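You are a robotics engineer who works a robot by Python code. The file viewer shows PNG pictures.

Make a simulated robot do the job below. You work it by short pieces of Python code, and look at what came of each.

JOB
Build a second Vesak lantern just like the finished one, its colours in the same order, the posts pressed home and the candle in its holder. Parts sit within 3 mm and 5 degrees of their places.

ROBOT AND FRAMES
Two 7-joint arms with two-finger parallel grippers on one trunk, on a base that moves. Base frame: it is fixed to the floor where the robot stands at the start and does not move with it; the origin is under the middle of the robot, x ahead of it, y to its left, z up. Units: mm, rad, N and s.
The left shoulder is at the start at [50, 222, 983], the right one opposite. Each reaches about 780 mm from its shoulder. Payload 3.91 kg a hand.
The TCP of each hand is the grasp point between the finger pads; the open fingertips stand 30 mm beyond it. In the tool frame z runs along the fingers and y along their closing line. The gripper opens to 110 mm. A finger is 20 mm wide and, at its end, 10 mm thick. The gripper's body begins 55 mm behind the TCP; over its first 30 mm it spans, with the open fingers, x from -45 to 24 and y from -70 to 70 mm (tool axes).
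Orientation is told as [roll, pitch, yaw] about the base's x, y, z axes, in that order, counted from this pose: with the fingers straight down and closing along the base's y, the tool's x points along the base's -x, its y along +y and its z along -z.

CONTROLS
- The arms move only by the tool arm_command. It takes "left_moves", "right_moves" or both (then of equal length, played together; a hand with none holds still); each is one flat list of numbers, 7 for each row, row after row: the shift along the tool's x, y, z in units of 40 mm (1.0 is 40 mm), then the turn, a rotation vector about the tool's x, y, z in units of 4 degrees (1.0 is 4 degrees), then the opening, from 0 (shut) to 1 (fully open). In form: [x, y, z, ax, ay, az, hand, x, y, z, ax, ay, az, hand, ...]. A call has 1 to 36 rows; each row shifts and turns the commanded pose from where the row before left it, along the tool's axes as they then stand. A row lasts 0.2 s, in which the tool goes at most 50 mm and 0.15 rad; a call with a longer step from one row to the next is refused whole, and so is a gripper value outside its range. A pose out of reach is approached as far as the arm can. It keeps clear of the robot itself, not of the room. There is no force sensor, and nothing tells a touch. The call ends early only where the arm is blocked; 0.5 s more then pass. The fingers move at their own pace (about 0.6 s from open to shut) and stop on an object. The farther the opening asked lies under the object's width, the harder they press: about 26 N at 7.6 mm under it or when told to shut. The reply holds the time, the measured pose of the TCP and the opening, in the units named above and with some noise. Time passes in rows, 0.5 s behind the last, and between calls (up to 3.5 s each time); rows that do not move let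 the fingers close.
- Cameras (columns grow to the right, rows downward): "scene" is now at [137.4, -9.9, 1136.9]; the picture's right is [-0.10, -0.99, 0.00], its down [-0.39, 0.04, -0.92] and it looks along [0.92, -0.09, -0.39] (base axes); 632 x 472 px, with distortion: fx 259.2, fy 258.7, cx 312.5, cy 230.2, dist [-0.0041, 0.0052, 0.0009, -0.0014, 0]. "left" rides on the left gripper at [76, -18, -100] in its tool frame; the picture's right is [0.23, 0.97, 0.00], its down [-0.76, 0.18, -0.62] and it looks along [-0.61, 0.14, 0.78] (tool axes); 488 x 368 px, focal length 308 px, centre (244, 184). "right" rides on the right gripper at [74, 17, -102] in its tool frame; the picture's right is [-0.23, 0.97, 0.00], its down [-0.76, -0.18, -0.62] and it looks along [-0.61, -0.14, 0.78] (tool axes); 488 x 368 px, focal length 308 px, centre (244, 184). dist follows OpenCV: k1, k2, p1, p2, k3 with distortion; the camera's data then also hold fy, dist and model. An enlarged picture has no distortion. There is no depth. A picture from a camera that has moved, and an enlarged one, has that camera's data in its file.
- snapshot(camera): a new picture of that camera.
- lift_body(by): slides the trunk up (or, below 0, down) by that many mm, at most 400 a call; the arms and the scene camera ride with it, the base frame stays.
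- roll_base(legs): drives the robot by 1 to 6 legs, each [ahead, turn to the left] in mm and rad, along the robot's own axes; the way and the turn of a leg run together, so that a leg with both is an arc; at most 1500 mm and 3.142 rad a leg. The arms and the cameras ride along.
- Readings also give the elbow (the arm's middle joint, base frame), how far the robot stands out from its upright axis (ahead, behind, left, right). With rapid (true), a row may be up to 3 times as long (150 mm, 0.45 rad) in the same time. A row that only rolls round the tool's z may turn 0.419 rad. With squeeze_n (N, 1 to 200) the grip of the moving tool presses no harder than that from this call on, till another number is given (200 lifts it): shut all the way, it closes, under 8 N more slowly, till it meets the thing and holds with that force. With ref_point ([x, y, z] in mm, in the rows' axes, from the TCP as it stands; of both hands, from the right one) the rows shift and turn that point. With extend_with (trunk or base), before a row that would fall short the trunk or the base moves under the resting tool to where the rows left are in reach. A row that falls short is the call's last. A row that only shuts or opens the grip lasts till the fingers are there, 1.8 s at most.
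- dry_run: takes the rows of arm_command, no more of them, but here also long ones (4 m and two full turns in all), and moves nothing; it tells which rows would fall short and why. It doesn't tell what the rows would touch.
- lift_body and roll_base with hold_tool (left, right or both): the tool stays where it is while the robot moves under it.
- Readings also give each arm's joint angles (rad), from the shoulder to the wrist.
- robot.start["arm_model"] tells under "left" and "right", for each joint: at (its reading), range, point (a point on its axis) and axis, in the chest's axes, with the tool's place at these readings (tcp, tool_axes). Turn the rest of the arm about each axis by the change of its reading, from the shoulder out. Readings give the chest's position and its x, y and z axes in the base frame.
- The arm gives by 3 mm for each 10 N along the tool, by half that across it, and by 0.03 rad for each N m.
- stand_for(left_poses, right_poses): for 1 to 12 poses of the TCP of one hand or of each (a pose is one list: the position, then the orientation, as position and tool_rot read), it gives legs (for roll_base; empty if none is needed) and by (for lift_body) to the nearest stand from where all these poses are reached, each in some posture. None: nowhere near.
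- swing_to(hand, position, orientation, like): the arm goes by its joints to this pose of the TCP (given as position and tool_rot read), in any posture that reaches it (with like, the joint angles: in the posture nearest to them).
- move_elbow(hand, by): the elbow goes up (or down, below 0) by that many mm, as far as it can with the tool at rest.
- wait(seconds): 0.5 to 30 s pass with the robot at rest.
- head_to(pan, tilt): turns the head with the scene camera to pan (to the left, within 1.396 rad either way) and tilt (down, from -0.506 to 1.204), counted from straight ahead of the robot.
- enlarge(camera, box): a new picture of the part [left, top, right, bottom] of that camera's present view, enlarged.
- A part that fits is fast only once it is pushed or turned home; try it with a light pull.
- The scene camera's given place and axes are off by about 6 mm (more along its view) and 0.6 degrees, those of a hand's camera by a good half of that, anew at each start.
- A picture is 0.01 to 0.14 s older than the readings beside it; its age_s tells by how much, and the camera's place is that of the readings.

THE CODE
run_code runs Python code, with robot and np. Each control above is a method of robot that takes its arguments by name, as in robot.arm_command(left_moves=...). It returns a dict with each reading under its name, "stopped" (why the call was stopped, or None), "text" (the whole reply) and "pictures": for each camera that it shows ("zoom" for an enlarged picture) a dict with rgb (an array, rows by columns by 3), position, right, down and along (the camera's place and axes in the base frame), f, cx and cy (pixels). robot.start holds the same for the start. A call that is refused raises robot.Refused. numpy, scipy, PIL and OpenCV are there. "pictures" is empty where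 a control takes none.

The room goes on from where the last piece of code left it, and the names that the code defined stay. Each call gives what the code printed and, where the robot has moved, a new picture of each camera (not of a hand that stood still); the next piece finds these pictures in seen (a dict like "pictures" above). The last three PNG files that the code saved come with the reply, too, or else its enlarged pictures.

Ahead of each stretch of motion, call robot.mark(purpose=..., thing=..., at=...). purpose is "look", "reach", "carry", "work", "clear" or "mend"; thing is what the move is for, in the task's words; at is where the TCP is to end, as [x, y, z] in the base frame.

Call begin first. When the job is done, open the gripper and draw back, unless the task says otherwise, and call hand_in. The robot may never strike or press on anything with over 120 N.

Request:
begin()

```text
The code runs in /workdir/runs/start0.
t: 0.0
left_position: [388.7, 109.6, 1022.4]
left_tool_rot: [0.001, 0.0, 0.003]
left_width: 110.0
left_joint angles: [1.929, 0.51, -1.253, 1.66, -1.18, 2.011, -1.85]
left_elbow: [299.4, 349.0, 1083.4]
right_position: [358.5, -186.1, 1013.2]
right_tool_rot: [0.0, 0.001, -0.001]
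right_width: 110.1
right_joint angles: [1.953, 0.789, -1.274, 1.868, -1.107, 2.011, -1.916]
right_elbow: [256.1, -421.8, 1073.2]
trunk travel left (down, up): [-225.0, 257.0]
robot x, y, heading: [-1.5, -3.1, 0.005]
stands out: [434.0, 293.0, 419.0, 487.0]
chest position: [0.2, -0.3, 982.3]
chest axes: [[1.0, 0.0, 0.0], [0.0, 1.0, 0.0], [0.0, 0.0, 1.0]]
head pan, tilt: [-0.101, 0.403]
at 0 s; pictures: scene, right, left
```

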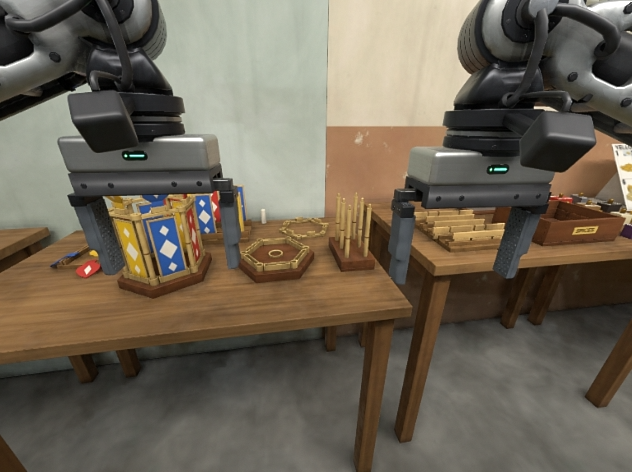

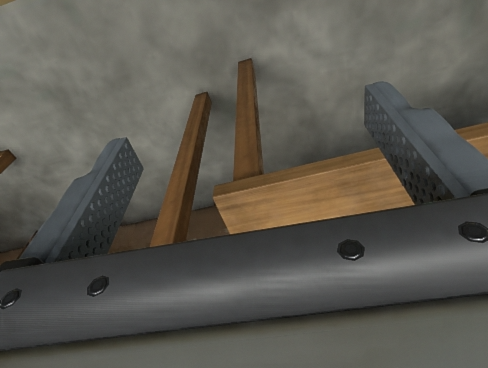

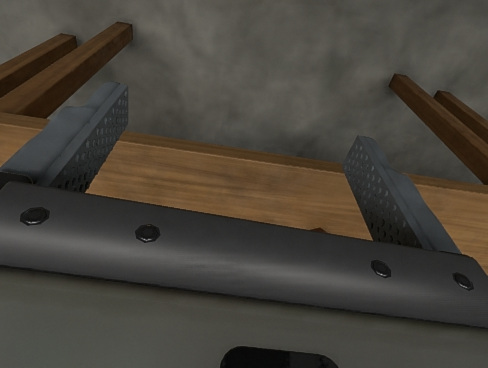

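```python
import json
print(robot.start.keys())
print(robot.start['arm_model'])
p=robot.start['pictures']['scene']
print({k:v for k,v in p.items() if k!='rgb'})
from PIL import Image
def save(p,name):
    Image.fromarray(p['rgb']).save(name)
r=robot.enlarge(camera='scene',box=[90,170,250,300]); save(r['pictures']['zoom'],'z1.png'); print({k:v for k,v in r['pictures']['zoom'].items() if k!='rgb'}, r['pictures']['zoom']['rgb'].shape)
r=robot.enlarge(camera='scene',box=[225,180,385,300]); save(r['pictures']['zoom'],'z2.png')
r=robot.enlarge(camera='scene',box=[400,160,630,330]); save(r['pictures']['zoom'],'z3.png')
```

```text
dict_keys(['stopped', 'text', 't', 'left_position', 'left_tool_rot', 'left_width', 'left_joint angles', 'left_elbow', 'right_position', 'right_tool_rot', 'right_width', 'right_joint angles', 'right_elbow', 'trunk travel left (down, up)', 'robot x, y, heading', 'stands out', 'chest position', 'chest axes', 'head pan, tilt', 'pictures', 'arm_model'])
{'left': {'at': [1.92911, 0.50911, -1.25367, 1.65998, -1.17897, 2.00992, -1.84987], 'range': [[-1.15192, 2.96706], [-0.40143, 2.56563], [-2.56563, 2.56563], [0.03491, 2.51327], [-2.86234, 2.86234], [-2.00713, 2.00713], [-3.00197, 3.00197]], 'point': [[50.0, 157.8, 0.0], [50.0, 222.2, 0.0], [123.0, 265.8, 27.3], [299.8, 350.7, 100.2], [339.8, 278.8, 146.3], [388.8, 108.5, 229.6], [388.8, 108.5, 174.6]], 'axis': [[0.0, -1.0, 0.0], [-0.3507, 0.0, 0.9365], [-0.8177, -0.4875, -0.3062], [0.4756, -0.2722, -0.8365], [-0.2503, 0.8698, -0.4253], [0.961, 0.2765, -0.0001], [0.0, 0.0002, 1.0]], 'slides': [False, False, False, False, False, False, False], 'tcp': [388.8, 108.4, 39.6], 'tool_axes': [[-1.0, -0.001, 0.0], [-0.001, 1.0, -0.0002], [0.0, -0.0002, -1.0]]}, 'right': {'at': [1.95372, 0.78924, -1.27392, 1.8675, -1.10654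, 2.00992, -1.9162], 'range': [[-1.15192, 2.96706], [-0.40143, 2.56563], [-2.56563, 2.56563], [0.03491, 2.51327], [-2.86234, 2.86234], [-2.00713, 2.00713], [-3.00197, 3.00197]], 'point': [[50.0, -157.8, 0.0], [50.0, -222.2, 0.0], [108.3, -285.6, 23.5], [254.9, -420.0, 88.8], [298.6, -351.2, 136.1], [358.7, -184.4, 219.4], [358.7, -184.4, 164.4]], 'axis': [[0.0, -1.0, 0.0], [0.3736, 0.0, -0.9276], [0.6534, -0.7098, 0.2632], [-0.5499, -0.2061, 0.8094], [0.3066, 0.8517, 0.4251], [-0.9409, 0.3386, 0.0001], [-0.0001, -0.0001, -1.0]], 'slides': [False, False, False, False, False, False, False], 'tcp': [358.7, -184.4, 29.4], 'tool_axes': [[-1.0, 0.0, 0.0001], [0.0, 1.0, -0.0001], [-0.0001, -0.0001, -1.0]]}}
{'position': array([ 137.4,   -9.9, 1136.9]), 'right': array([-0.1014, -0.9948,  0.    ]), 'down': array([-0.3901,  0.0398, -0.9199]), 'along': array([ 0.9152, -0.0933, -0.3921]), 'f': 259.2, 'cx': 312.5, 'cy': 230.2, 'fy': 258.7, 'dist': array([-0.0041,  0.0052,  0.0009, -0.0014,  0.    ]), 'model': 'radial', 'age_s': 0.118}
{'position': array([ 137.4,   -9.9, 1136.9]), 'right': array([-0.1014, -0.9948,  0.    ]), 'down': array([-0.3901,  0.0398, -0.9199]), 'along': array([ 0.9152, -0.0933, -0.3921]), 'f': 940.7, 'cx': 831.6, 'cy': 218.9, 'age_s': 0.118} (472, 632, 3)
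at 0 s; pictures: z1.png, z2.png, z3.png
```

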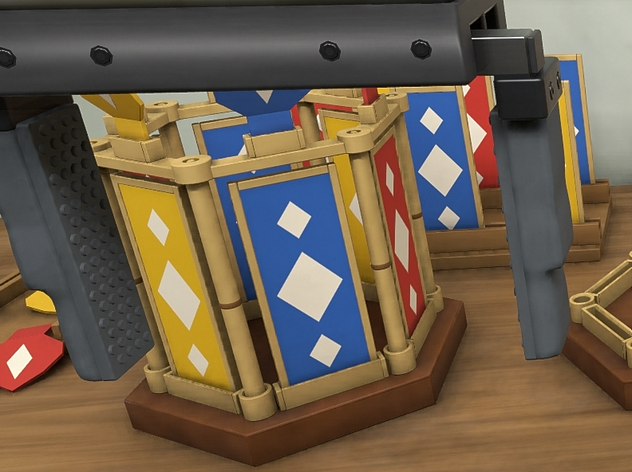

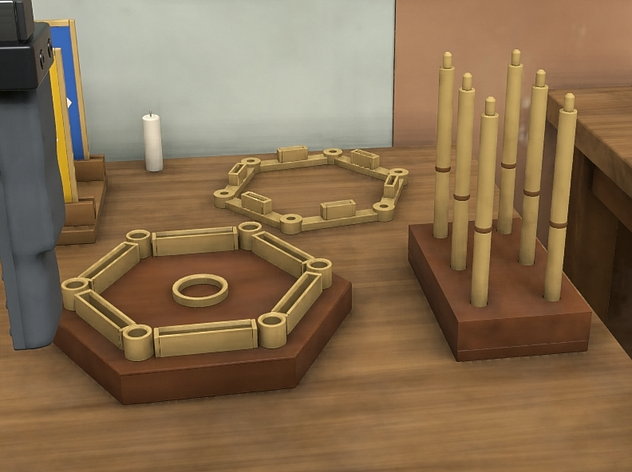

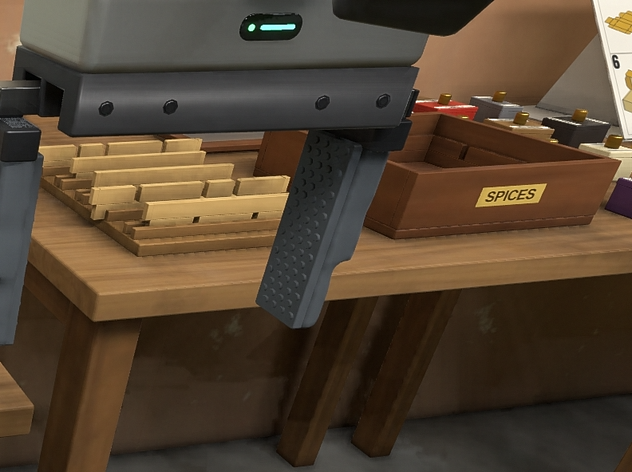

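```python
r=robot.enlarge(camera='scene',box=[20,205,130,300]); save(r['pictures']['zoom'],'z1.png')
r=robot.enlarge(camera='scene',box=[170,170,275,250]); save(r['pictures']['zoom'],'z2.png')
r=robot.enlarge(camera='scene',box=[235,210,340,290]); save(r['pictures']['zoom'],'z3.png')
```

```text
at 0 s; pictures: z1.png, z2.png, z3.png
```

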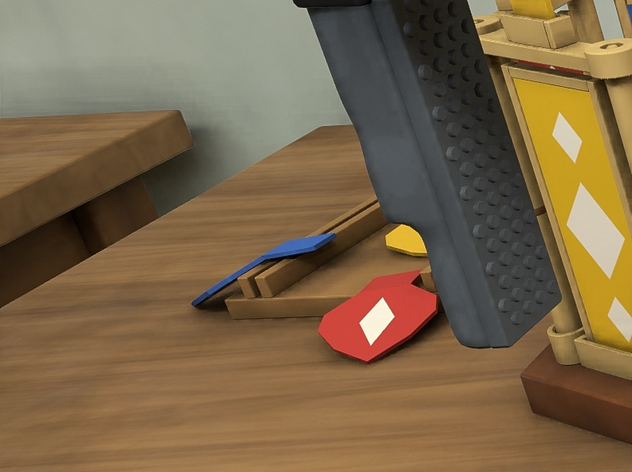

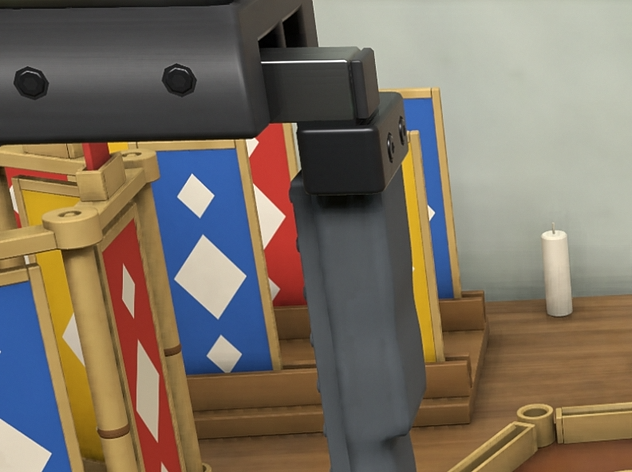

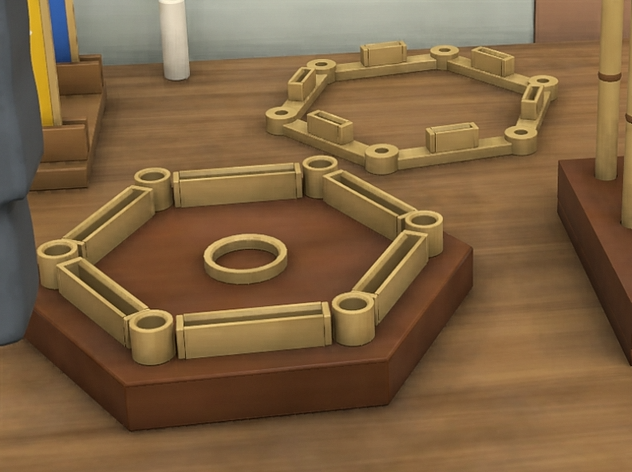

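```python
import cv2, pickle
from scipy.spatial.transform import Rotation as Rot
from scipy.optimize import least_squares
np.set_printoptions(precision=2,suppress=True,linewidth=160)
def ray(p,u,v):
    if 'dist' in p and p.get('dist') is not None and np.any(p['dist']):
        K=np.array([[p['f'],0,p['cx']],[0,p.get('fy',p['f']),p['cy']],[0,0,1]])
        x,y=cv2.undistortPoints(np.array([[[u,v]]],float),K,np.array(p['dist']))[0,0]
    else:
        x=(u-p['cx'])/p['f']; y=(v-p['cy'])/p.get('fy',p['f'])
    d=p['along']+x*p['right']+y*p['down']
    return np.array(p['position'],float), d/np.linalg.norm(d)
def onz(p,u,v,z):
    o,d=ray(p,u,v); return o+d*(z-o[2])/d[2]
def tri(rays):
    A=np.zeros((3,3));b=np.zeros(3)
    for o,d in rays:
        M=np.eye(3)-np.outer(d,d);A+=M;b+=M@o
    X=np.linalg.solve(A,b)
    return X,[np.linalg.norm(np.cross(X-o,d)) for o,d in rays]
def proj(p,X):
    X=np.atleast_2d(X)-p['position']
    z=X@p['along']
    return np.c_[p['cx']+p['f']*(X@p['right'])/z,p['cy']+p.get('fy',p['f'])*(X@p['down'])/z]
S=robot.start['pictures']
for k in ['left','right']: print({a:b for a,b in S[k].items() if a!='rgb'})
ra=robot.enlarge(camera='right',box=[180,160,280,235])['pictures']['zoom']; save(ra,'z1.png')
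sa=robot.enlarge(camera='scene',box=[350,280,450,355])['pictures']['zoom']; save(sa,'z2.png')
print(tri([ray(S['scene'],412,307),ray(S['right'],214,196)]))
```

```text
{'position': array([ 313.6,   91.5, 1122. ]), 'right': array([-0.23,  0.97, -0.  ]), 'down': array([0.76, 0.18, 0.62]), 'along': array([ 0.61,  0.14, -0.78]), 'f': 308.0, 'cx': 244.0, 'cy': 184.0, 'age_s': 0.104}
{'position': array([ 284.4, -167.1, 1114.2]), 'right': array([ 0.23,  0.97, -0.  ]), 'down': array([ 0.76, -0.18,  0.62]), 'along': array([ 0.61, -0.14, -0.78]), 'f': 308.0, 'cx': 244.0, 'cy': 184.0, 'age_s': 0.122}
(array([ 587.54, -286.19,  741.6 ]), [np.float64(1.4379082207085276), np.float64(1.4379082207085674)])
at 0 s; pictures: z1.png, z2.png
```

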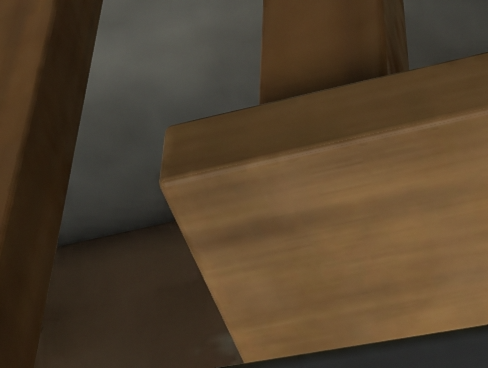

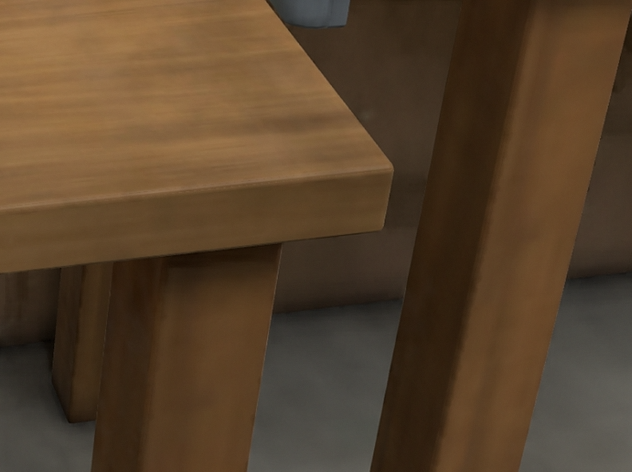

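```python
X,e=tri([ray(sa,393,168),ray(ra,160,183)]);print(X,e)
X2,e=tri([ray(sa,383,230),ray(ra,166,127)]);print(X2,e)
zt=X[2]
sc=S['scene']
for n,(u,v,dz) in dict(frontleft=(0,352,0),base=(276,253,25),fin=(165,272,25),candle=(264,223,0),ring=(303,228,5),postrack=(353,255,25),rackR=(249,242,0),red=(88,270,5),blue=(62,262,10),backleft=(76,231,0),back=(300,219,0)).items():
    print(n,onz(sc,u,v,zt+dz))
```

```text
[ 592.91 -290.07  737.81] [np.float64(1.5267394734138187), np.float64(1.5267394734139046)]
[ 590.95 -289.55  710.68] [np.float64(1.5294811279424816), np.float64(1.5294811279424825)]
frontleft [553.93 530.42 737.81]
base [845.16  29.79 762.81]
fin [767.44 321.14 762.81]
candle [1166.52   89.87  737.81]
ring [1083.18  -68.54  742.81]
postrack [ 808.75 -200.75  762.81]
rackR [985.5  129.88 737.81]
red [835.2  560.63 742.81]
blue [882.59 660.33 747.81]
backleft [1156.17  810.91  737.81]
back [1198.9   -63.21  737.81]
at 0 s; pictures: none, as the robot has not moved
```

```python
import os
LOG={}
def keep(name,p):
    LOG[name]=p; return p
keep('s0',S['scene'])
robot.mark(purpose='look',thing='the lantern parts on the table',at=[389,110,1202])
r=robot.lift_body(by=180); print(r['text'])
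r=robot.head_to(pan=0.2,tilt=0.65); print(r['text'])
print(r['pictures'].keys())
```

```text
t: 2.8
left_position: [389.6, 108.0, 1202.6]
left_tool_rot: [0.001, 0.0, 0.003]
left_width: 110.0
left_joint angles: [1.93, 0.51, -1.253, 1.66, -1.178, 2.011, -1.85]
left_elbow: [299.4, 350.0, 1262.0]
right_position: [359.2, -184.9, 1191.6]
right_tool_rot: [0.0, 0.001, -0.001]
right_width: 110.1
right_joint angles: [1.955, 0.791, -1.276, 1.869, -1.107, 2.007, -1.916]
right_elbow: [254.2, -419.8, 1251.8]
trunk travel left (down, up): [-405.0, 77.0]
robot x, y, heading: [-1.5, -3.1, 0.005]
stands out: [434.0, 293.0, 419.0, 488.0]
chest position: [0.1, -0.3, 1162.5]
chest axes: [[1.0, 0.0, -0.0001], [0.0, 1.0, 0.0], [0.0001, 0.0, 1.0]]
head pan, tilt: [-0.101, 0.403]
t: 4.0
left_position: [389.4, 108.0, 1202.5]
left_tool_rot: [0.001, 0.0, 0.003]
left_width: 110.0
left_joint angles: [1.929, 0.51, -1.253, 1.66, -1.178, 2.011, -1.85]
left_elbow: [299.4, 350.0, 1262.0]
right_position: [359.3, -184.4, 1191.0]
right_tool_rot: [0.0, 0.001, -0.001]
right_width: 110.1
right_joint angles: [1.955, 0.791, -1.276, 1.868, -1.107, 2.009, -1.916]
right_elbow: [256.8, -418.6, 1252.4]
trunk travel left (down, up): [-405.0, 77.0]
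robot x, y, heading: [-1.5, -3.1, 0.005]
stands out: [434.0, 293.0, 419.0, 488.0]
chest position: [-0.0, -0.3, 1162.5]
chest axes: [[1.0, 0.0, 0.0], [0.0, 1.0, 0.0], [0.0, 0.0, 1.0]]
head pan, tilt: [0.201, 0.649]
dict_keys([])
at 4 s; pictures: scene, right, left
```

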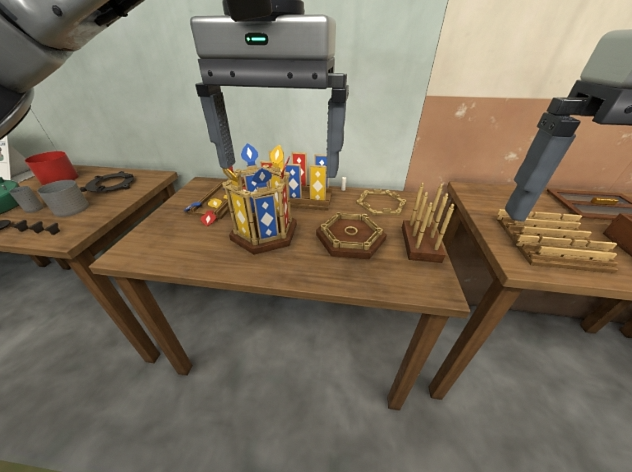

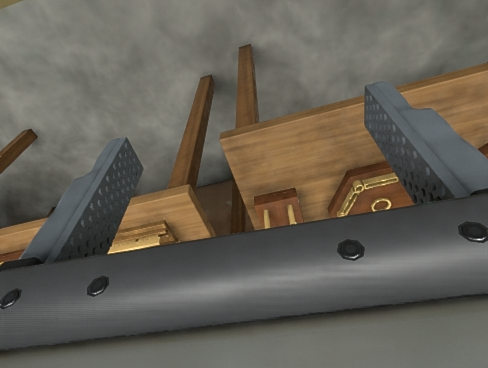

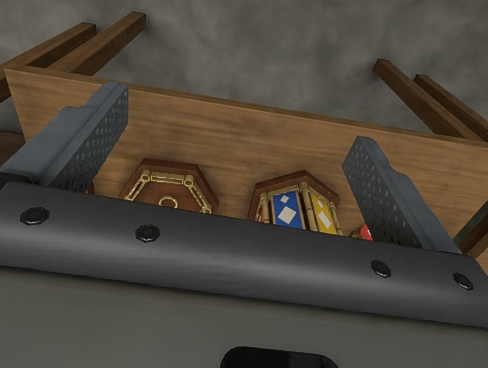

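```python
keep('s1',seen['scene']);keep('r1',seen['right']);keep('l1',seen['left'])
def Z(cam,box,name=None,fn=None):
    p=robot.enlarge(camera=cam,box=[int(round(b)) for b in box])['pictures']['zoom']
    if name: keep(name,p)
    if fn: save(p,fn)
    return p
Z('scene',[195,140,335,245],'s1_fin','z1.png')
Z('scene',[165,165,270,243],'s1_pet','z2.png')
Z('scene',[265,140,370,218],'s1_pan','z3.png')
print({k:v for k,v in seen['scene'].items() if k!='rgb'})
```

```text
{'position': array([ 129.6,   18.2, 1293. ]), 'right': array([ 0.2 , -0.98,  0.  ]), 'down': array([-0.59, -0.12, -0.8 ]), 'along': array([ 0.78,  0.16, -0.6 ]), 'f': 259.2, 'cx': 312.5, 'cy': 230.2, 'fy': 258.7, 'dist': array([-0.  ,  0.01,  0.  , -0.  ,  0.  ]), 'model': 'radial', 'age_s': 0.138}
at 4 s; pictures: z1.png, z2.png, z3.png
```

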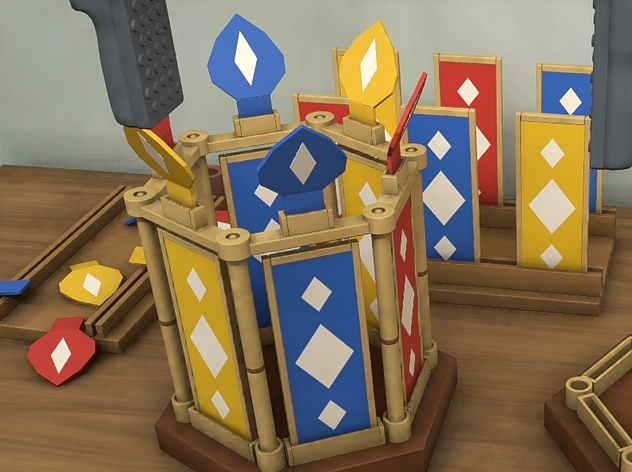

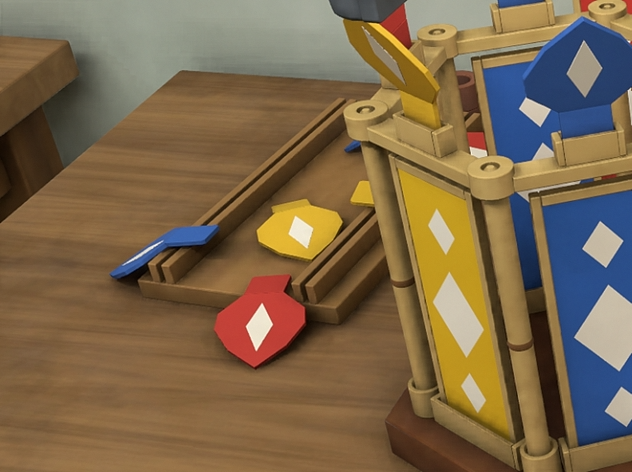

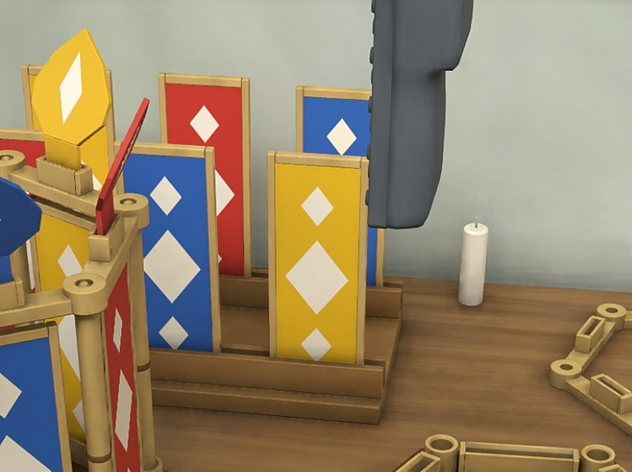

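```python
def sf(**k):
    try:
        r=robot.stand_for(**k); print(r['text'])
    except Exception as e: print('ERR',e)
sf(right_poses=[[845,30,930,0,0,0],[810,-200,930,0,0,0],[930,30,930,0,0,0]])
sf(right_poses=[[1166,90,790,0,0,0]])
sf(left_poses=[[1166,90,790,0,0,0]])
sf(left_poses=[[1166,90,790,0,-0.8,0]])
sf(right_poses=[[1083,-68,760,0,0,0]])
sf(left_poses=[[1100,300,900,0,0,0],[845,30,930,0,0,0]])
sf(left_poses=[[1000,600,780,0,0,0],[845,30,960,0,0,0]])
```

```text
legs: [[0.0, 0.166], [456.2, 0.0], [0.0, -0.166]]
by: -100.0
legs: None
by: None
legs: None
by: None
legs: [[375.0, 0.0], [0.0, -1.047]]
by: -100.0
legs: [[375.0, 0.0], [0.0, 1.047]]
by: -200.0
legs: [[0.0, 0.197], [382.4, 0.0], [0.0, -1.244]]
by: -100.0
legs: [[0.0, 0.541], [437.3, 0.0], [0.0, -1.065]]
by: -100.0
at 4 s; pictures: scene
```

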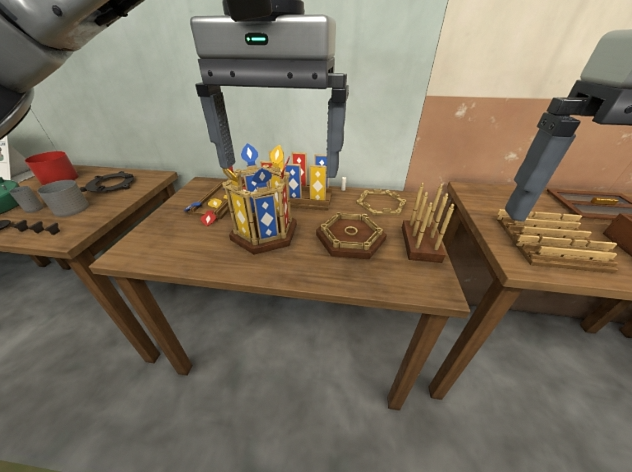

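```python
sc=LOG['s1']
Z('scene',[305,170,455,282],'s1_base','z1.png')
for n,(u,v,dz) in dict(cornerFR=(470,311,0),cornerFL=(90,266,0),backleft=(195,177,0),base=(351,231,25),candle=(343.5,191,0),ring=(381,202,5),postrack=(424,243,25),rackR=(328,210,0),red=(208,220,5),blue=(190,208,10),yel=(215,204,10)).items():
    print(n,onz(sc,u,v,740+dz))
for n,(u,v) in dict(legFR=(395,410),legFL=(186,375),other=(436,399),otherL=(153,363)).items(): print(n,onz(sc,u,v,0))
print('candle',tri([ray(LOG['s0'],264.3,222.5),ray(LOG['s1_pan'],470,301)]))
print('corner',tri([ray(sa,393,168),ray(ra,160,183),ray(sc,470,311),ray(LOG['r1'],221,138)]))
```

```text
cornerFR [ 593.65 -290.38  740.  ]
cornerFL [538.98 776.98 740.  ]
backleft [1148.18  804.57  740.  ]
base [832.17  29.04 765.  ]
candle [1150.96   86.07  740.  ]
ring [1079.54  -74.67  745.  ]
postrack [ 815.53 -203.08  765.  ]
rackR [984.14 129.54 740.  ]
red [821.24 551.41 745.  ]
blue [876.05 657.39 750.  ]
yel [922.81 576.55 750.  ]
legFR [ 612.07 -247.47    0.  ]
legFL [564.07 718.02   0.  ]
other [ 691.69 -428.19    0.  ]
otherL [583.1  909.43   0.  ]
candle (array([1152.6 ,   87.64,  745.26]), [np.float64(0.5070563831535899), np.float64(0.5070563831536252)])
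corner (array([ 583.8 , -285.14,  747.72]), [np.float64(2.182395875502208), np.float64(2.467957503782395), np.float64(2.5908588775806187), np.float64(2.097767787303911)])
at 4 s; pictures: z1.png
```

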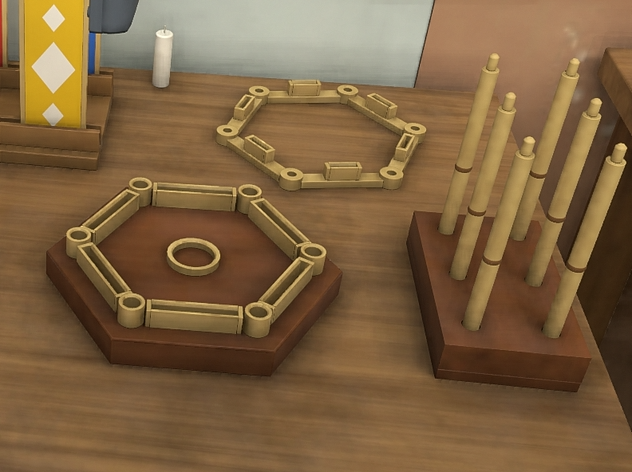

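```python
robot.mark(purpose='look',thing='the room between my trunk and the table',at=[389,108,1202])
r=robot.head_to(pan=0.0,tilt=1.15); print(r['text'])
p=robot.snapshot(camera='scene')['pictures']['scene']; keep('s2',p)
print({k:v for k,v in p.items() if k!='rgb'})
```

```text
t: 5.3
left_position: [389.4, 108.0, 1202.7]
left_tool_rot: [0.001, 0.0, 0.003]
left_width: 110.0
left_joint angles: [1.93, 0.51, -1.253, 1.66, -1.178, 2.011, -1.85]
left_elbow: [299.4, 350.0, 1262.0]
right_position: [359.3, -184.4, 1191.1]
right_tool_rot: [0.0, 0.001, -0.001]
right_width: 110.1
right_joint angles: [1.955, 0.791, -1.276, 1.868, -1.107, 2.009, -1.916]
right_elbow: [256.8, -418.6, 1252.4]
trunk travel left (down, up): [-405.0, 77.0]
robot x, y, heading: [-1.5, -3.1, 0.005]
stands out: [434.0, 293.0, 419.0, 488.0]
chest position: [-0.0, -0.3, 1162.5]
chest axes: [[1.0, 0.0, 0.0], [0.0, 1.0, 0.0], [0.0, 0.0, 1.0]]
head pan, tilt: [-0.002, 1.148]
{'position': array([ 102. ,   -0.1, 1253.9]), 'right': array([-0., -1.,  0.]), 'down': array([-0.91,  0.  , -0.41]), 'along': array([ 0.41, -0.  , -0.91]), 'f': 259.2, 'cx': 312.5, 'cy': 230.2, 'fy': 258.7, 'dist': array([-0.  ,  0.01,  0.  , -0.  ,  0.  ]), 'model': 'radial', 'age_s': 0.129}
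at 5 s; pictures: scene
```

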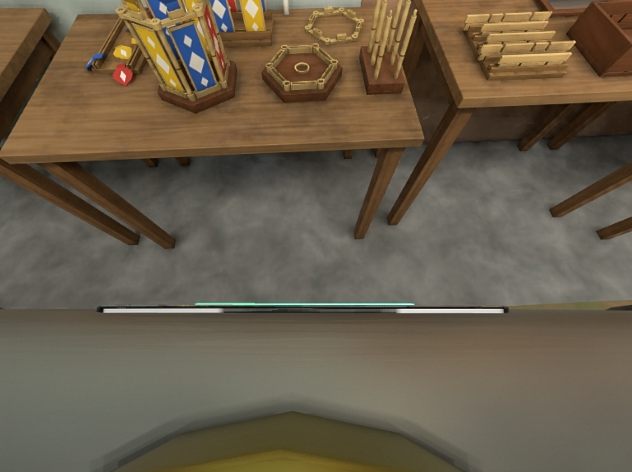

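```python
AM=robot.start['arm_model']
R0=np.array([[-1,0,0],[0,1,0],[0,0,-1.]])   # columns = tool axes
def rpy2R(rpy): return Rot.from_euler('xyz',rpy).as_matrix()@R0
def R2rpy(R): return Rot.from_matrix(R@R0.T).as_euler('xyz')
def _rv(a,t):
    K=np.array([[0,-a[2],a[1]],[a[2],0,-a[0]],[-a[1],a[0],0]]);return np.eye(3)+np.sin(t)*K+(1-np.cos(t))*K@K
AMn={h:dict(at=np.array(AM[h]['at']),pt=np.array(AM[h]['point']),ax=np.array(AM[h]['axis'])/np.linalg.norm(AM[h]['axis'],axis=1)[:,None],rg=np.array(AM[h]['range']),tcp=np.array(AM[h]['tcp']),R=np.array(AM[h]['tool_axes']).T) for h in AM}
def fk(h,q,full=False):
    m=AMn[h];R=np.eye(3);t=np.zeros(3);pts=[];axs=[]
    for i in range(7):
        pts.append(R@m['pt'][i]+t);axs.append(R@m['ax'][i])
        Ri=_rv(m['ax'][i],q[i]-m['at'][i]);ti=m['pt'][i]-Ri@m['pt'][i]
        t=R@ti+t;R=R@Ri
    if full: return R@m['tcp']+t,R@m['R'],np.array(pts),np.array(axs)
    return R@m['tcp']+t,R@m['R']
def ik(h,P,R,q0,n=150,margin=0.03):
    m=AMn[h];q=np.array(q0,float);lo=m['rg'][:,0]+margin;hi=m['rg'][:,1]-margin
    q=np.clip(q,lo,hi)
    for it in range(n):
        p,Rr,pts,axs=fk(h,q,True)
        e=np.r_[(P-p)/300,Rot.from_matrix(R@Rr.T).as_rotvec()]
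        if np.linalg.norm(e)<1e-4: break
        J=np.vstack([np.cross(axs,p-pts).T/300,axs.T])
        act=np.ones(7,bool)
        for k in range(3):
            Ja=J*act
            dq=Ja.T@np.linalg.solve(Ja@Ja.T+1e-3*np.eye(6),e)
            bad=((q<=lo+1e-6)&(dq<0))|((q>=hi-1e-6)&(dq>0))
            if not bad.any(): break
            act&=~bad
        s=np.abs(dq).max()
        if s>0.3:dq*=0.3/s
        q=np.clip(q+dq,lo,hi)
    return q,np.linalg.norm(e[:3])*300,np.linalg.norm(e[3:])
def Rz(a): return _rv([0,0,1],a)
def reach(h,P,rpy,stand,tries=6,R=None):
    x,y,th,z=stand
    Pc=Rz(-th)@(np.array(P,float)-[x,y,z]);Rc=Rz(-th)@(rpy2R(rpy) if R is None else R)
    best=None;rng=np.random.default_rng(0)
    for k in range(tries):
        q0=AMn[h]['at'] if k==0 else rng.uniform(AMn[h]['rg'][:,0],AMn[h]['rg'][:,1])
        q,ep,er=ik(h,Pc,Rc,q0)
        if best is None or ep+300*er<best[1]+300*best[2]: best=(q,ep,er,k)
        if ep<0.5 and er<0.005:break
    return best
st=(445,150,0.05,1062)
for h,P,rpy in [('right',[815,-203,930],[0,0,0]),('right',[880,-230,1110],[0,0,0]),('right',[915,29,940],[0,0,0]),('right',[915,29,1100],[0,0,0]),('right',[760,70,1100],[0,0,0]),('right',[1150,86,800],[0,-0.6,0.3]),('right',[832,29,825],[0,-0.6,0.3]),('right',[1010,-75,785],[0,0,1.57]),('right',[1010,-75,785],[0,0,-1.57]),('left',[1010,200,905],[0,0,1.57]),('left',[1010,200,905],[0,0,-1.57]),('left',[1100,200,905],[0,0,-1.57]),('left',[1000,600,785],[0,0,0]),('left',[832,-45,920],[0,0,0])]:
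    b=reach(h,P,rpy,st);print(h,P,rpy,b[0],round(b[1],1),round(b[2],3),b[3])
sf(right_poses=[[845,100,930,0,0,0],[810,-200,930,0,0,0],[930,100,930,0,0,0]],left_poses=[[1000,400,900,0,0,0]])
sf(right_poses=[[930,160,930,0,0,0]],left_poses=[[1020,400,900,0,0,0]])
```

```text
right [815, -203, 930] [0, 0, 0] [ 1.6   1.44 -1.4   2.04 -1.48  1.75 -2.49] 0.0 0.0 0
right [880, -230, 1110] [0, 0, 0] [ 2.47  1.04 -2.05  1.41 -1.19  1.95 -2.76] 0.0 0.0 0
right [915, 29, 940] [0, 0, 0] [ 1.66  0.62 -1.47  1.65 -1.48  1.72 -2.05] 0.0 0.0 0
right [915, 29, 1100] [0, 0, 0] [ 1.97  0.5  -1.41  1.37 -1.27  1.98 -2.13] 0.0 0.0 0
right [760, 70, 1100] [0, 0, 0] [ 2.04  0.56 -1.28  1.92 -0.98  1.9  -1.57] 0.0 0.0 0
right [1150, 86, 800] [0, -0.6, 0.3] [ 1.35  0.16 -1.49  0.68 -1.95  0.86 -2.78] 0.0 0.0 0
right [832, 29, 825] [0, -0.6, 0.3] [ 1.33  0.94 -1.68  2.41 -2.48  1.31 -1.79] 0.0 0.0 0
right [1010, -75, 785] [0, 0, 1.57] [ 1.86 -0.29  2.52  1.16 -2.28 -0.97 -2.02] 0.0 0.0 2
right [1010, -75, 785] [0, 0, -1.57] [ 1.43  0.63 -1.63  1.16 -1.62  1.4  -0.98] 0.0 0.0 0
left [1010, 200, 905] [0, 0, 1.57] [ 1.65  0.02 -1.6   0.8  -1.5   1.6  -0.85] 0.0 0.0 0
left [1010, 200, 905] [0, 0, -1.57] [ 1.48 -0.01 -1.18  0.8  -1.91  1.78  2.27] 0.0 0.0 5
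left [1100, 200, 905] [0, 0, -1.57] [ 1.61 -0.29 -1.29  0.06 -1.87  1.6   1.88] 52.0 0.047 5
left [1000, 600, 785] [0, 0, 0] [ 1.6   0.12  2.22  0.62 -2.15 -1.24 -0.68] 0.0 0.0 2
left [832, -45, 920] [0, 0, 0] [ 1.61 -0.37 -1.42  1.01 -1.62  1.66 -1.7 ] 31.6 0.121 0
legs: [[0.0, 0.321], [474.3, 0.0], [0.0, -0.321]]
by: -300.0
legs: [[0.0, 0.166], [456.2, 0.0], [0.0, -0.166]]
by: -100.0
at 5 s; pictures: scene
```

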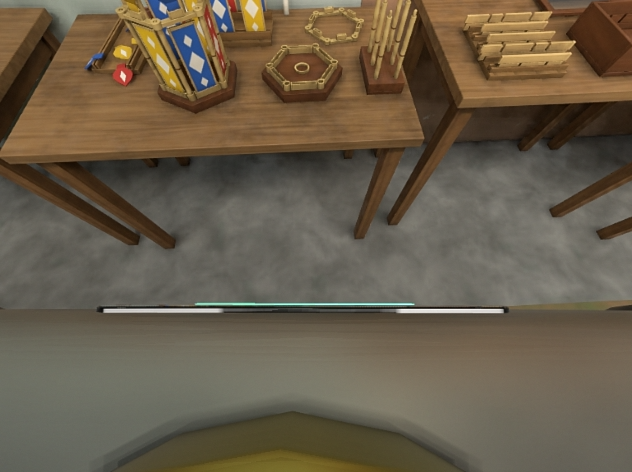

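```python
def sim(legs,x=0,y=0,th=0):
    for d,a in legs:
        if abs(a)<1e-6: x+=d*np.cos(th);y+=d*np.sin(th)
        else:
            r=d/a;x+=r*(np.sin(th+a)-np.sin(th));y-=r*(np.cos(th+a)-np.cos(th));th+=a
    return np.array([x,y,th])
f=lambda v:(sim([[130,v[0]],[v[1],0],[150,0.05-v[0]]])[:2]-[440,150])
v=least_squares(f,[0.5,180]).x
legs=[[130,float(v[0])],[float(v[1]),0],[150,float(0.05-v[0])]];print(legs,sim(legs))
robot.mark(purpose='reach',thing='the stand at the table, for the candle and the posts',at=[823,277,1202])
r=robot.roll_base(legs=legs);print(r['text'])
r=robot.head_to(pan=-0.1,tilt=0.85)
```

```text
[[130, 0.45623993147675324], [189.6363315425053, 0], [150, -0.40623993147675325]] [440.   150.     0.05]
t: 13.3
left_position: [763.7, 315.1, 1202.4]
left_tool_rot: [-0.001, 0.0, 0.163]
left_width: 110.0
left_joint angles: [1.93, 0.508, -1.253, 1.658, -1.178, 2.011, -1.85]
left_elbow: [634.6, 538.5, 1262.9]
right_position: [781.8, 21.2, 1191.2]
right_tool_rot: [-0.001, -0.001, 0.164]
right_width: 110.1
right_joint angles: [1.955, 0.789, -1.274, 1.868, -1.107, 2.011, -1.916]
right_elbow: [717.7, -227.5, 1251.6]
trunk travel left (down, up): [-405.0, 78.0]
robot x, y, heading: [397.2, 144.1, 0.164]
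stands out: [434.0, 293.0, 418.0, 487.0]
chest position: [399.0, 144.3, 1162.1]
chest axes: [[0.9866, 0.1629, 0.0], [-0.1629, 0.9866, 0.0], [0.0, 0.0, 1.0]]
head pan, tilt: [-0.002, 1.148]
stopped in leg 3: the robot was blocked (the scanner: something stands in the base's way); the commanded pose is now the measured one
at 15 s; pictures: scene, right, left
```

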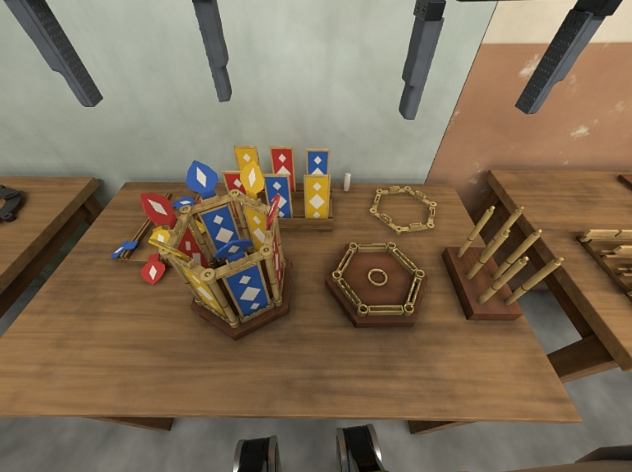

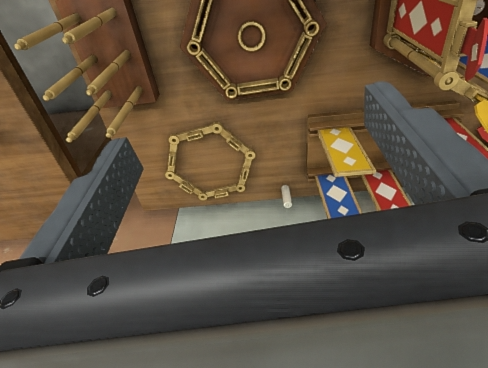

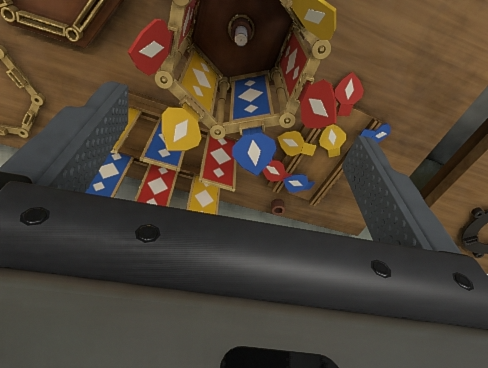

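```python
keep('s3',seen['scene']);keep('r3',seen['right']);keep('l3',seen['left'])
Z('scene',[318,235,442,328],'s3_base','z1.png')
Z('right',[175,0,335,120],'r3_base','z2.png')
Z('left',[255,100,395,220],'l3_pet','z3.png')
for k in ['s3','r3','l3']: print({a:b for a,b in LOG[k].items() if a!='rgb'})
```

```text
{'position': array([ 518.6,  156.6, 1275.6]), 'right': array([ 0.06, -1.  ,  0.  ]), 'down': array([-0.75, -0.05, -0.66]), 'along': array([ 0.66,  0.04, -0.75]), 'f': 259.2, 'cx': 312.5, 'cy': 230.2, 'fy': 258.7, 'dist': array([-0.  ,  0.01,  0.  , -0.  ,  0.  ]), 'model': 'radial', 'age_s': 0.129}
{'position': array([ 704.9,   27.2, 1293.2]), 'right': array([ 0.07,  1.  , -0.  ]), 'down': array([ 0.78, -0.05,  0.62]), 'along': array([ 0.62, -0.04, -0.78]), 'f': 308.0, 'cx': 244.0, 'cy': 184.0, 'age_s': 0.132}
{'position': array([ 693. ,  286. , 1303.6]), 'right': array([-0.38,  0.92, -0.  ]), 'down': array([0.72, 0.3 , 0.62]), 'along': array([ 0.58,  0.24, -0.78]), 'f': 308.0, 'cx': 244.0, 'cy': 184.0, 'age_s': 0.114}
at 15 s; pictures: z1.png, z2.png, z3.png
```

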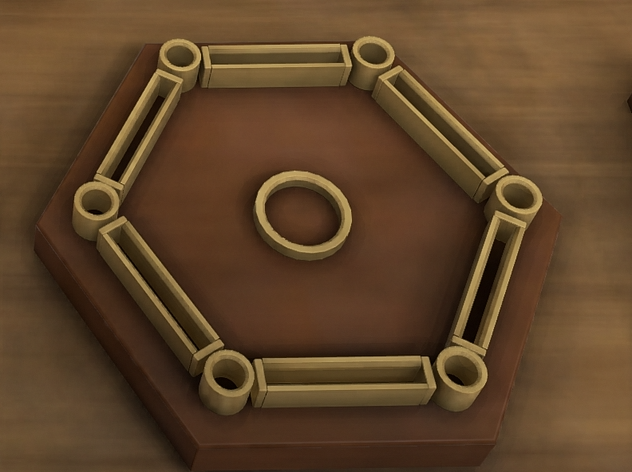

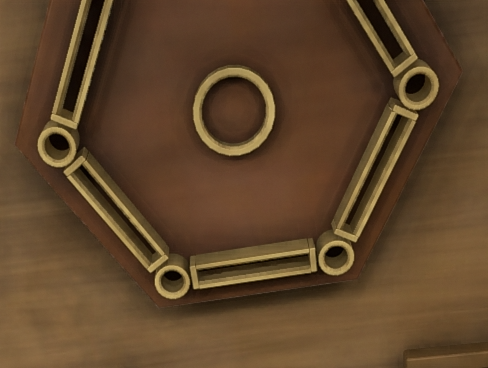

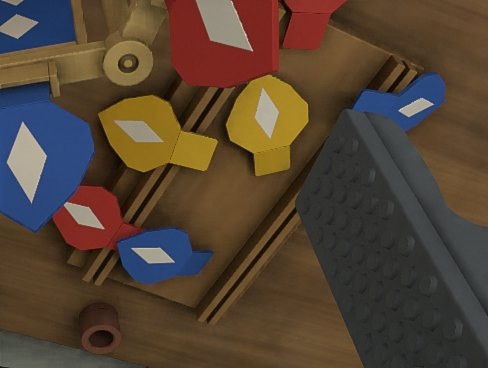

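```python
Z('left',[200,0,281,61],'l3_in','z1.png')
Z('left',[240,175,321,236],'l3_cup','z2.png')
Z('scene',[130,150,300,345],'s3_fin','z3.png')
```

```text
at 15 s; pictures: z1.png, z2.png, z3.png
```

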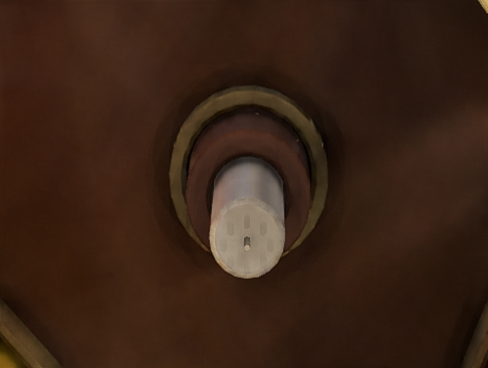

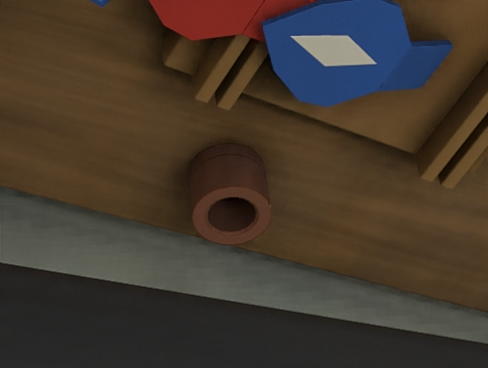

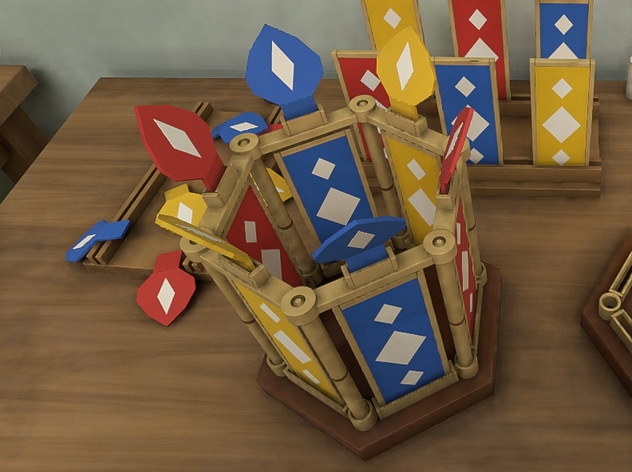

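```python
Z('scene',[215,138,355,243],'s3_pan','z1.png')
Z('scene',[335,160,445,242],'s3_ring','z2.png')
Z('scene',[425,195,595,325],'s3_post','z3.png')
```

```text
at 15 s; pictures: z1.png, z2.png, z3.png
```

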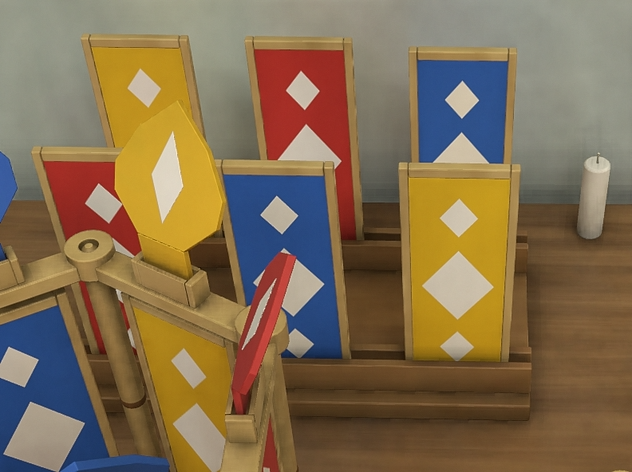

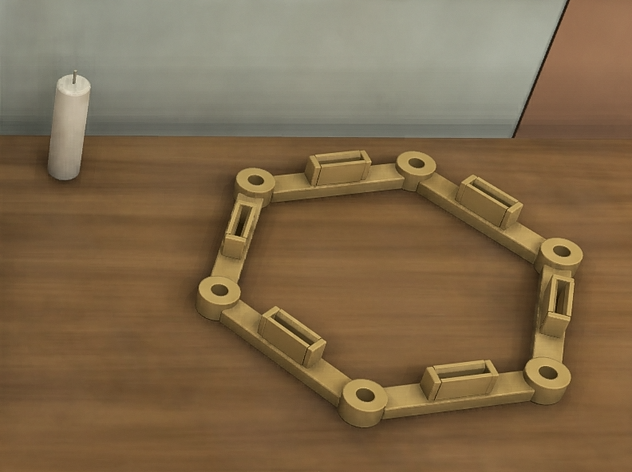

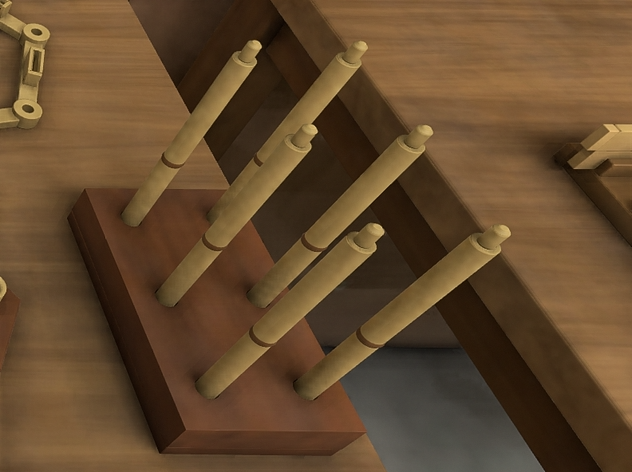

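```python
Z('right',[0,0,190,143],'r3_post','z1.png')
Z('right',[155,110,305,222],'r3_ring','z2.png')
Z('right',[275,105,425,218],'r3_pan','z3.png')
```

```text
at 15 s; pictures: z1.png, z2.png, z3.png
```

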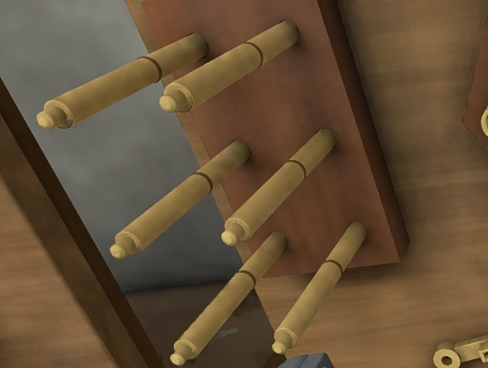

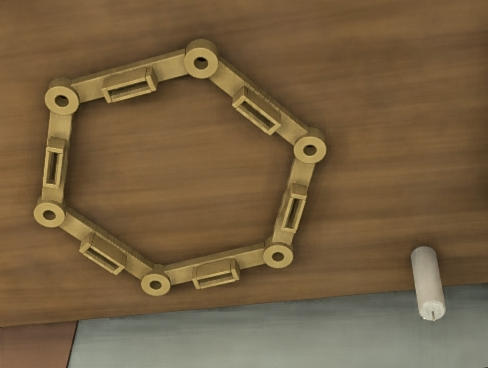

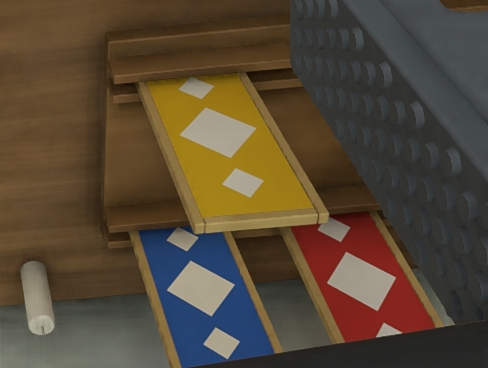

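```python
OBS=[]   # (picture name, point, u, v, sigma px)
META={}  # picture -> (camera, shot, stand)
def obs(pic,cam,shot,stand,d,s=1.5):
    META[pic]=(cam,shot,stand)
    global OBS
    OBS=[o for o in OBS if not(o[0]==pic and o[1] in d)]
    for k,(u,v) in d.items(): OBS.append((pic,k,u,v,s))
def nm(pre,l): return {pre+str(i):x for i,x in enumerate(l) if x is not None}
obs('s3_base','scene','s3',1,{**nm('K',[(180,52),(373,49),(518,191),(461,367),(227,371),(96,198)]),'C':(303,209)})
obs('r3_base','right','r3',1,{**nm('K',[(336,258),(172,283),(57,146),None,None,(417,89)]),'C':(234,111)})
obs('s1_base','scene','s1',0,{**nm('K',[(141,184),(249,190),(313,251),(258,312),(131,302),(79,235)]),'C':(194,253),
  **nm('G',[(259,90),(347,90),(414,128),(393,172),(291,173),(228,130)]),**nm('P',[(495,56),(575,61),(510,95),(596,101),(529,140),(621,146)]),'candtop':(165,33)})
obs('s3_ring','scene','s3',1,{**nm('G',[(255,180),(416,163),(562,251),(548,372),(364,395),(219,290)]),'candtop':(73,84)})
obs('r3_ring','right','r3',1,{**nm('G',[(278,257),(155,285),(48,215),(62,100),(201,63),(310,150)]),'candtop':(432,311)})
obs('s3_post','scene','s3',1,nm('P',[(254,45),(360,46),(309,130),(425,131),(375,229),(502,231)]),2)
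obs('r3_post','right','r3',1,nm('P',[(279,348),(177,359),(229,238),(117,251),(167,103),(45,120)]),2)
# panel top corners (left,right as seen from robot): front row F0..F2 from right to left, back row B0..B2
obs('s3_pan','scene','s3',1,{'F0r':(520,166),'F0l':(400,165),'F1r':(333,162),'F1l':(216,160),'F2l':(33,148),'B0r':(517,49),'B0l':(409,48),'B1r':(352,39),'B1l':(246,38),'B2r':(189,36),'B2l':(82,35)},2)
obs('s1_pan','scene','s1',0,{'F0l':(268,152),'F1r':(214,147),'B0l':(296,86),'B1r':(250,79),'B1l':(159,73),'B2l':(22,66)},2)
obs('r3_pan','right','r3',1,{'F0r':(194,227),'F0l':(329,219)},2)
obs('s3_fin','scene','s3',1,nm('H',[(243,142),(363,102),None,(438,241),(298,300),None]),2)
obs('s1_fin','scene','s1',0,nm('H',[(194,136),(320,116),(414,148),(379,209),(233,236),(141,194)]),2)
obs('l3_pet','left','l3',1,{'H0':(128,63)},2)
Z('left',[120,0,360,181],'l3_fin','z1.png')
Z('left',[0,0,140,150],'l3_base','z2.png')
Z('left',[80,130,240,250],'l3_pan','z3.png')
```

```text
at 15 s; pictures: z1.png, z2.png, z3.png
```

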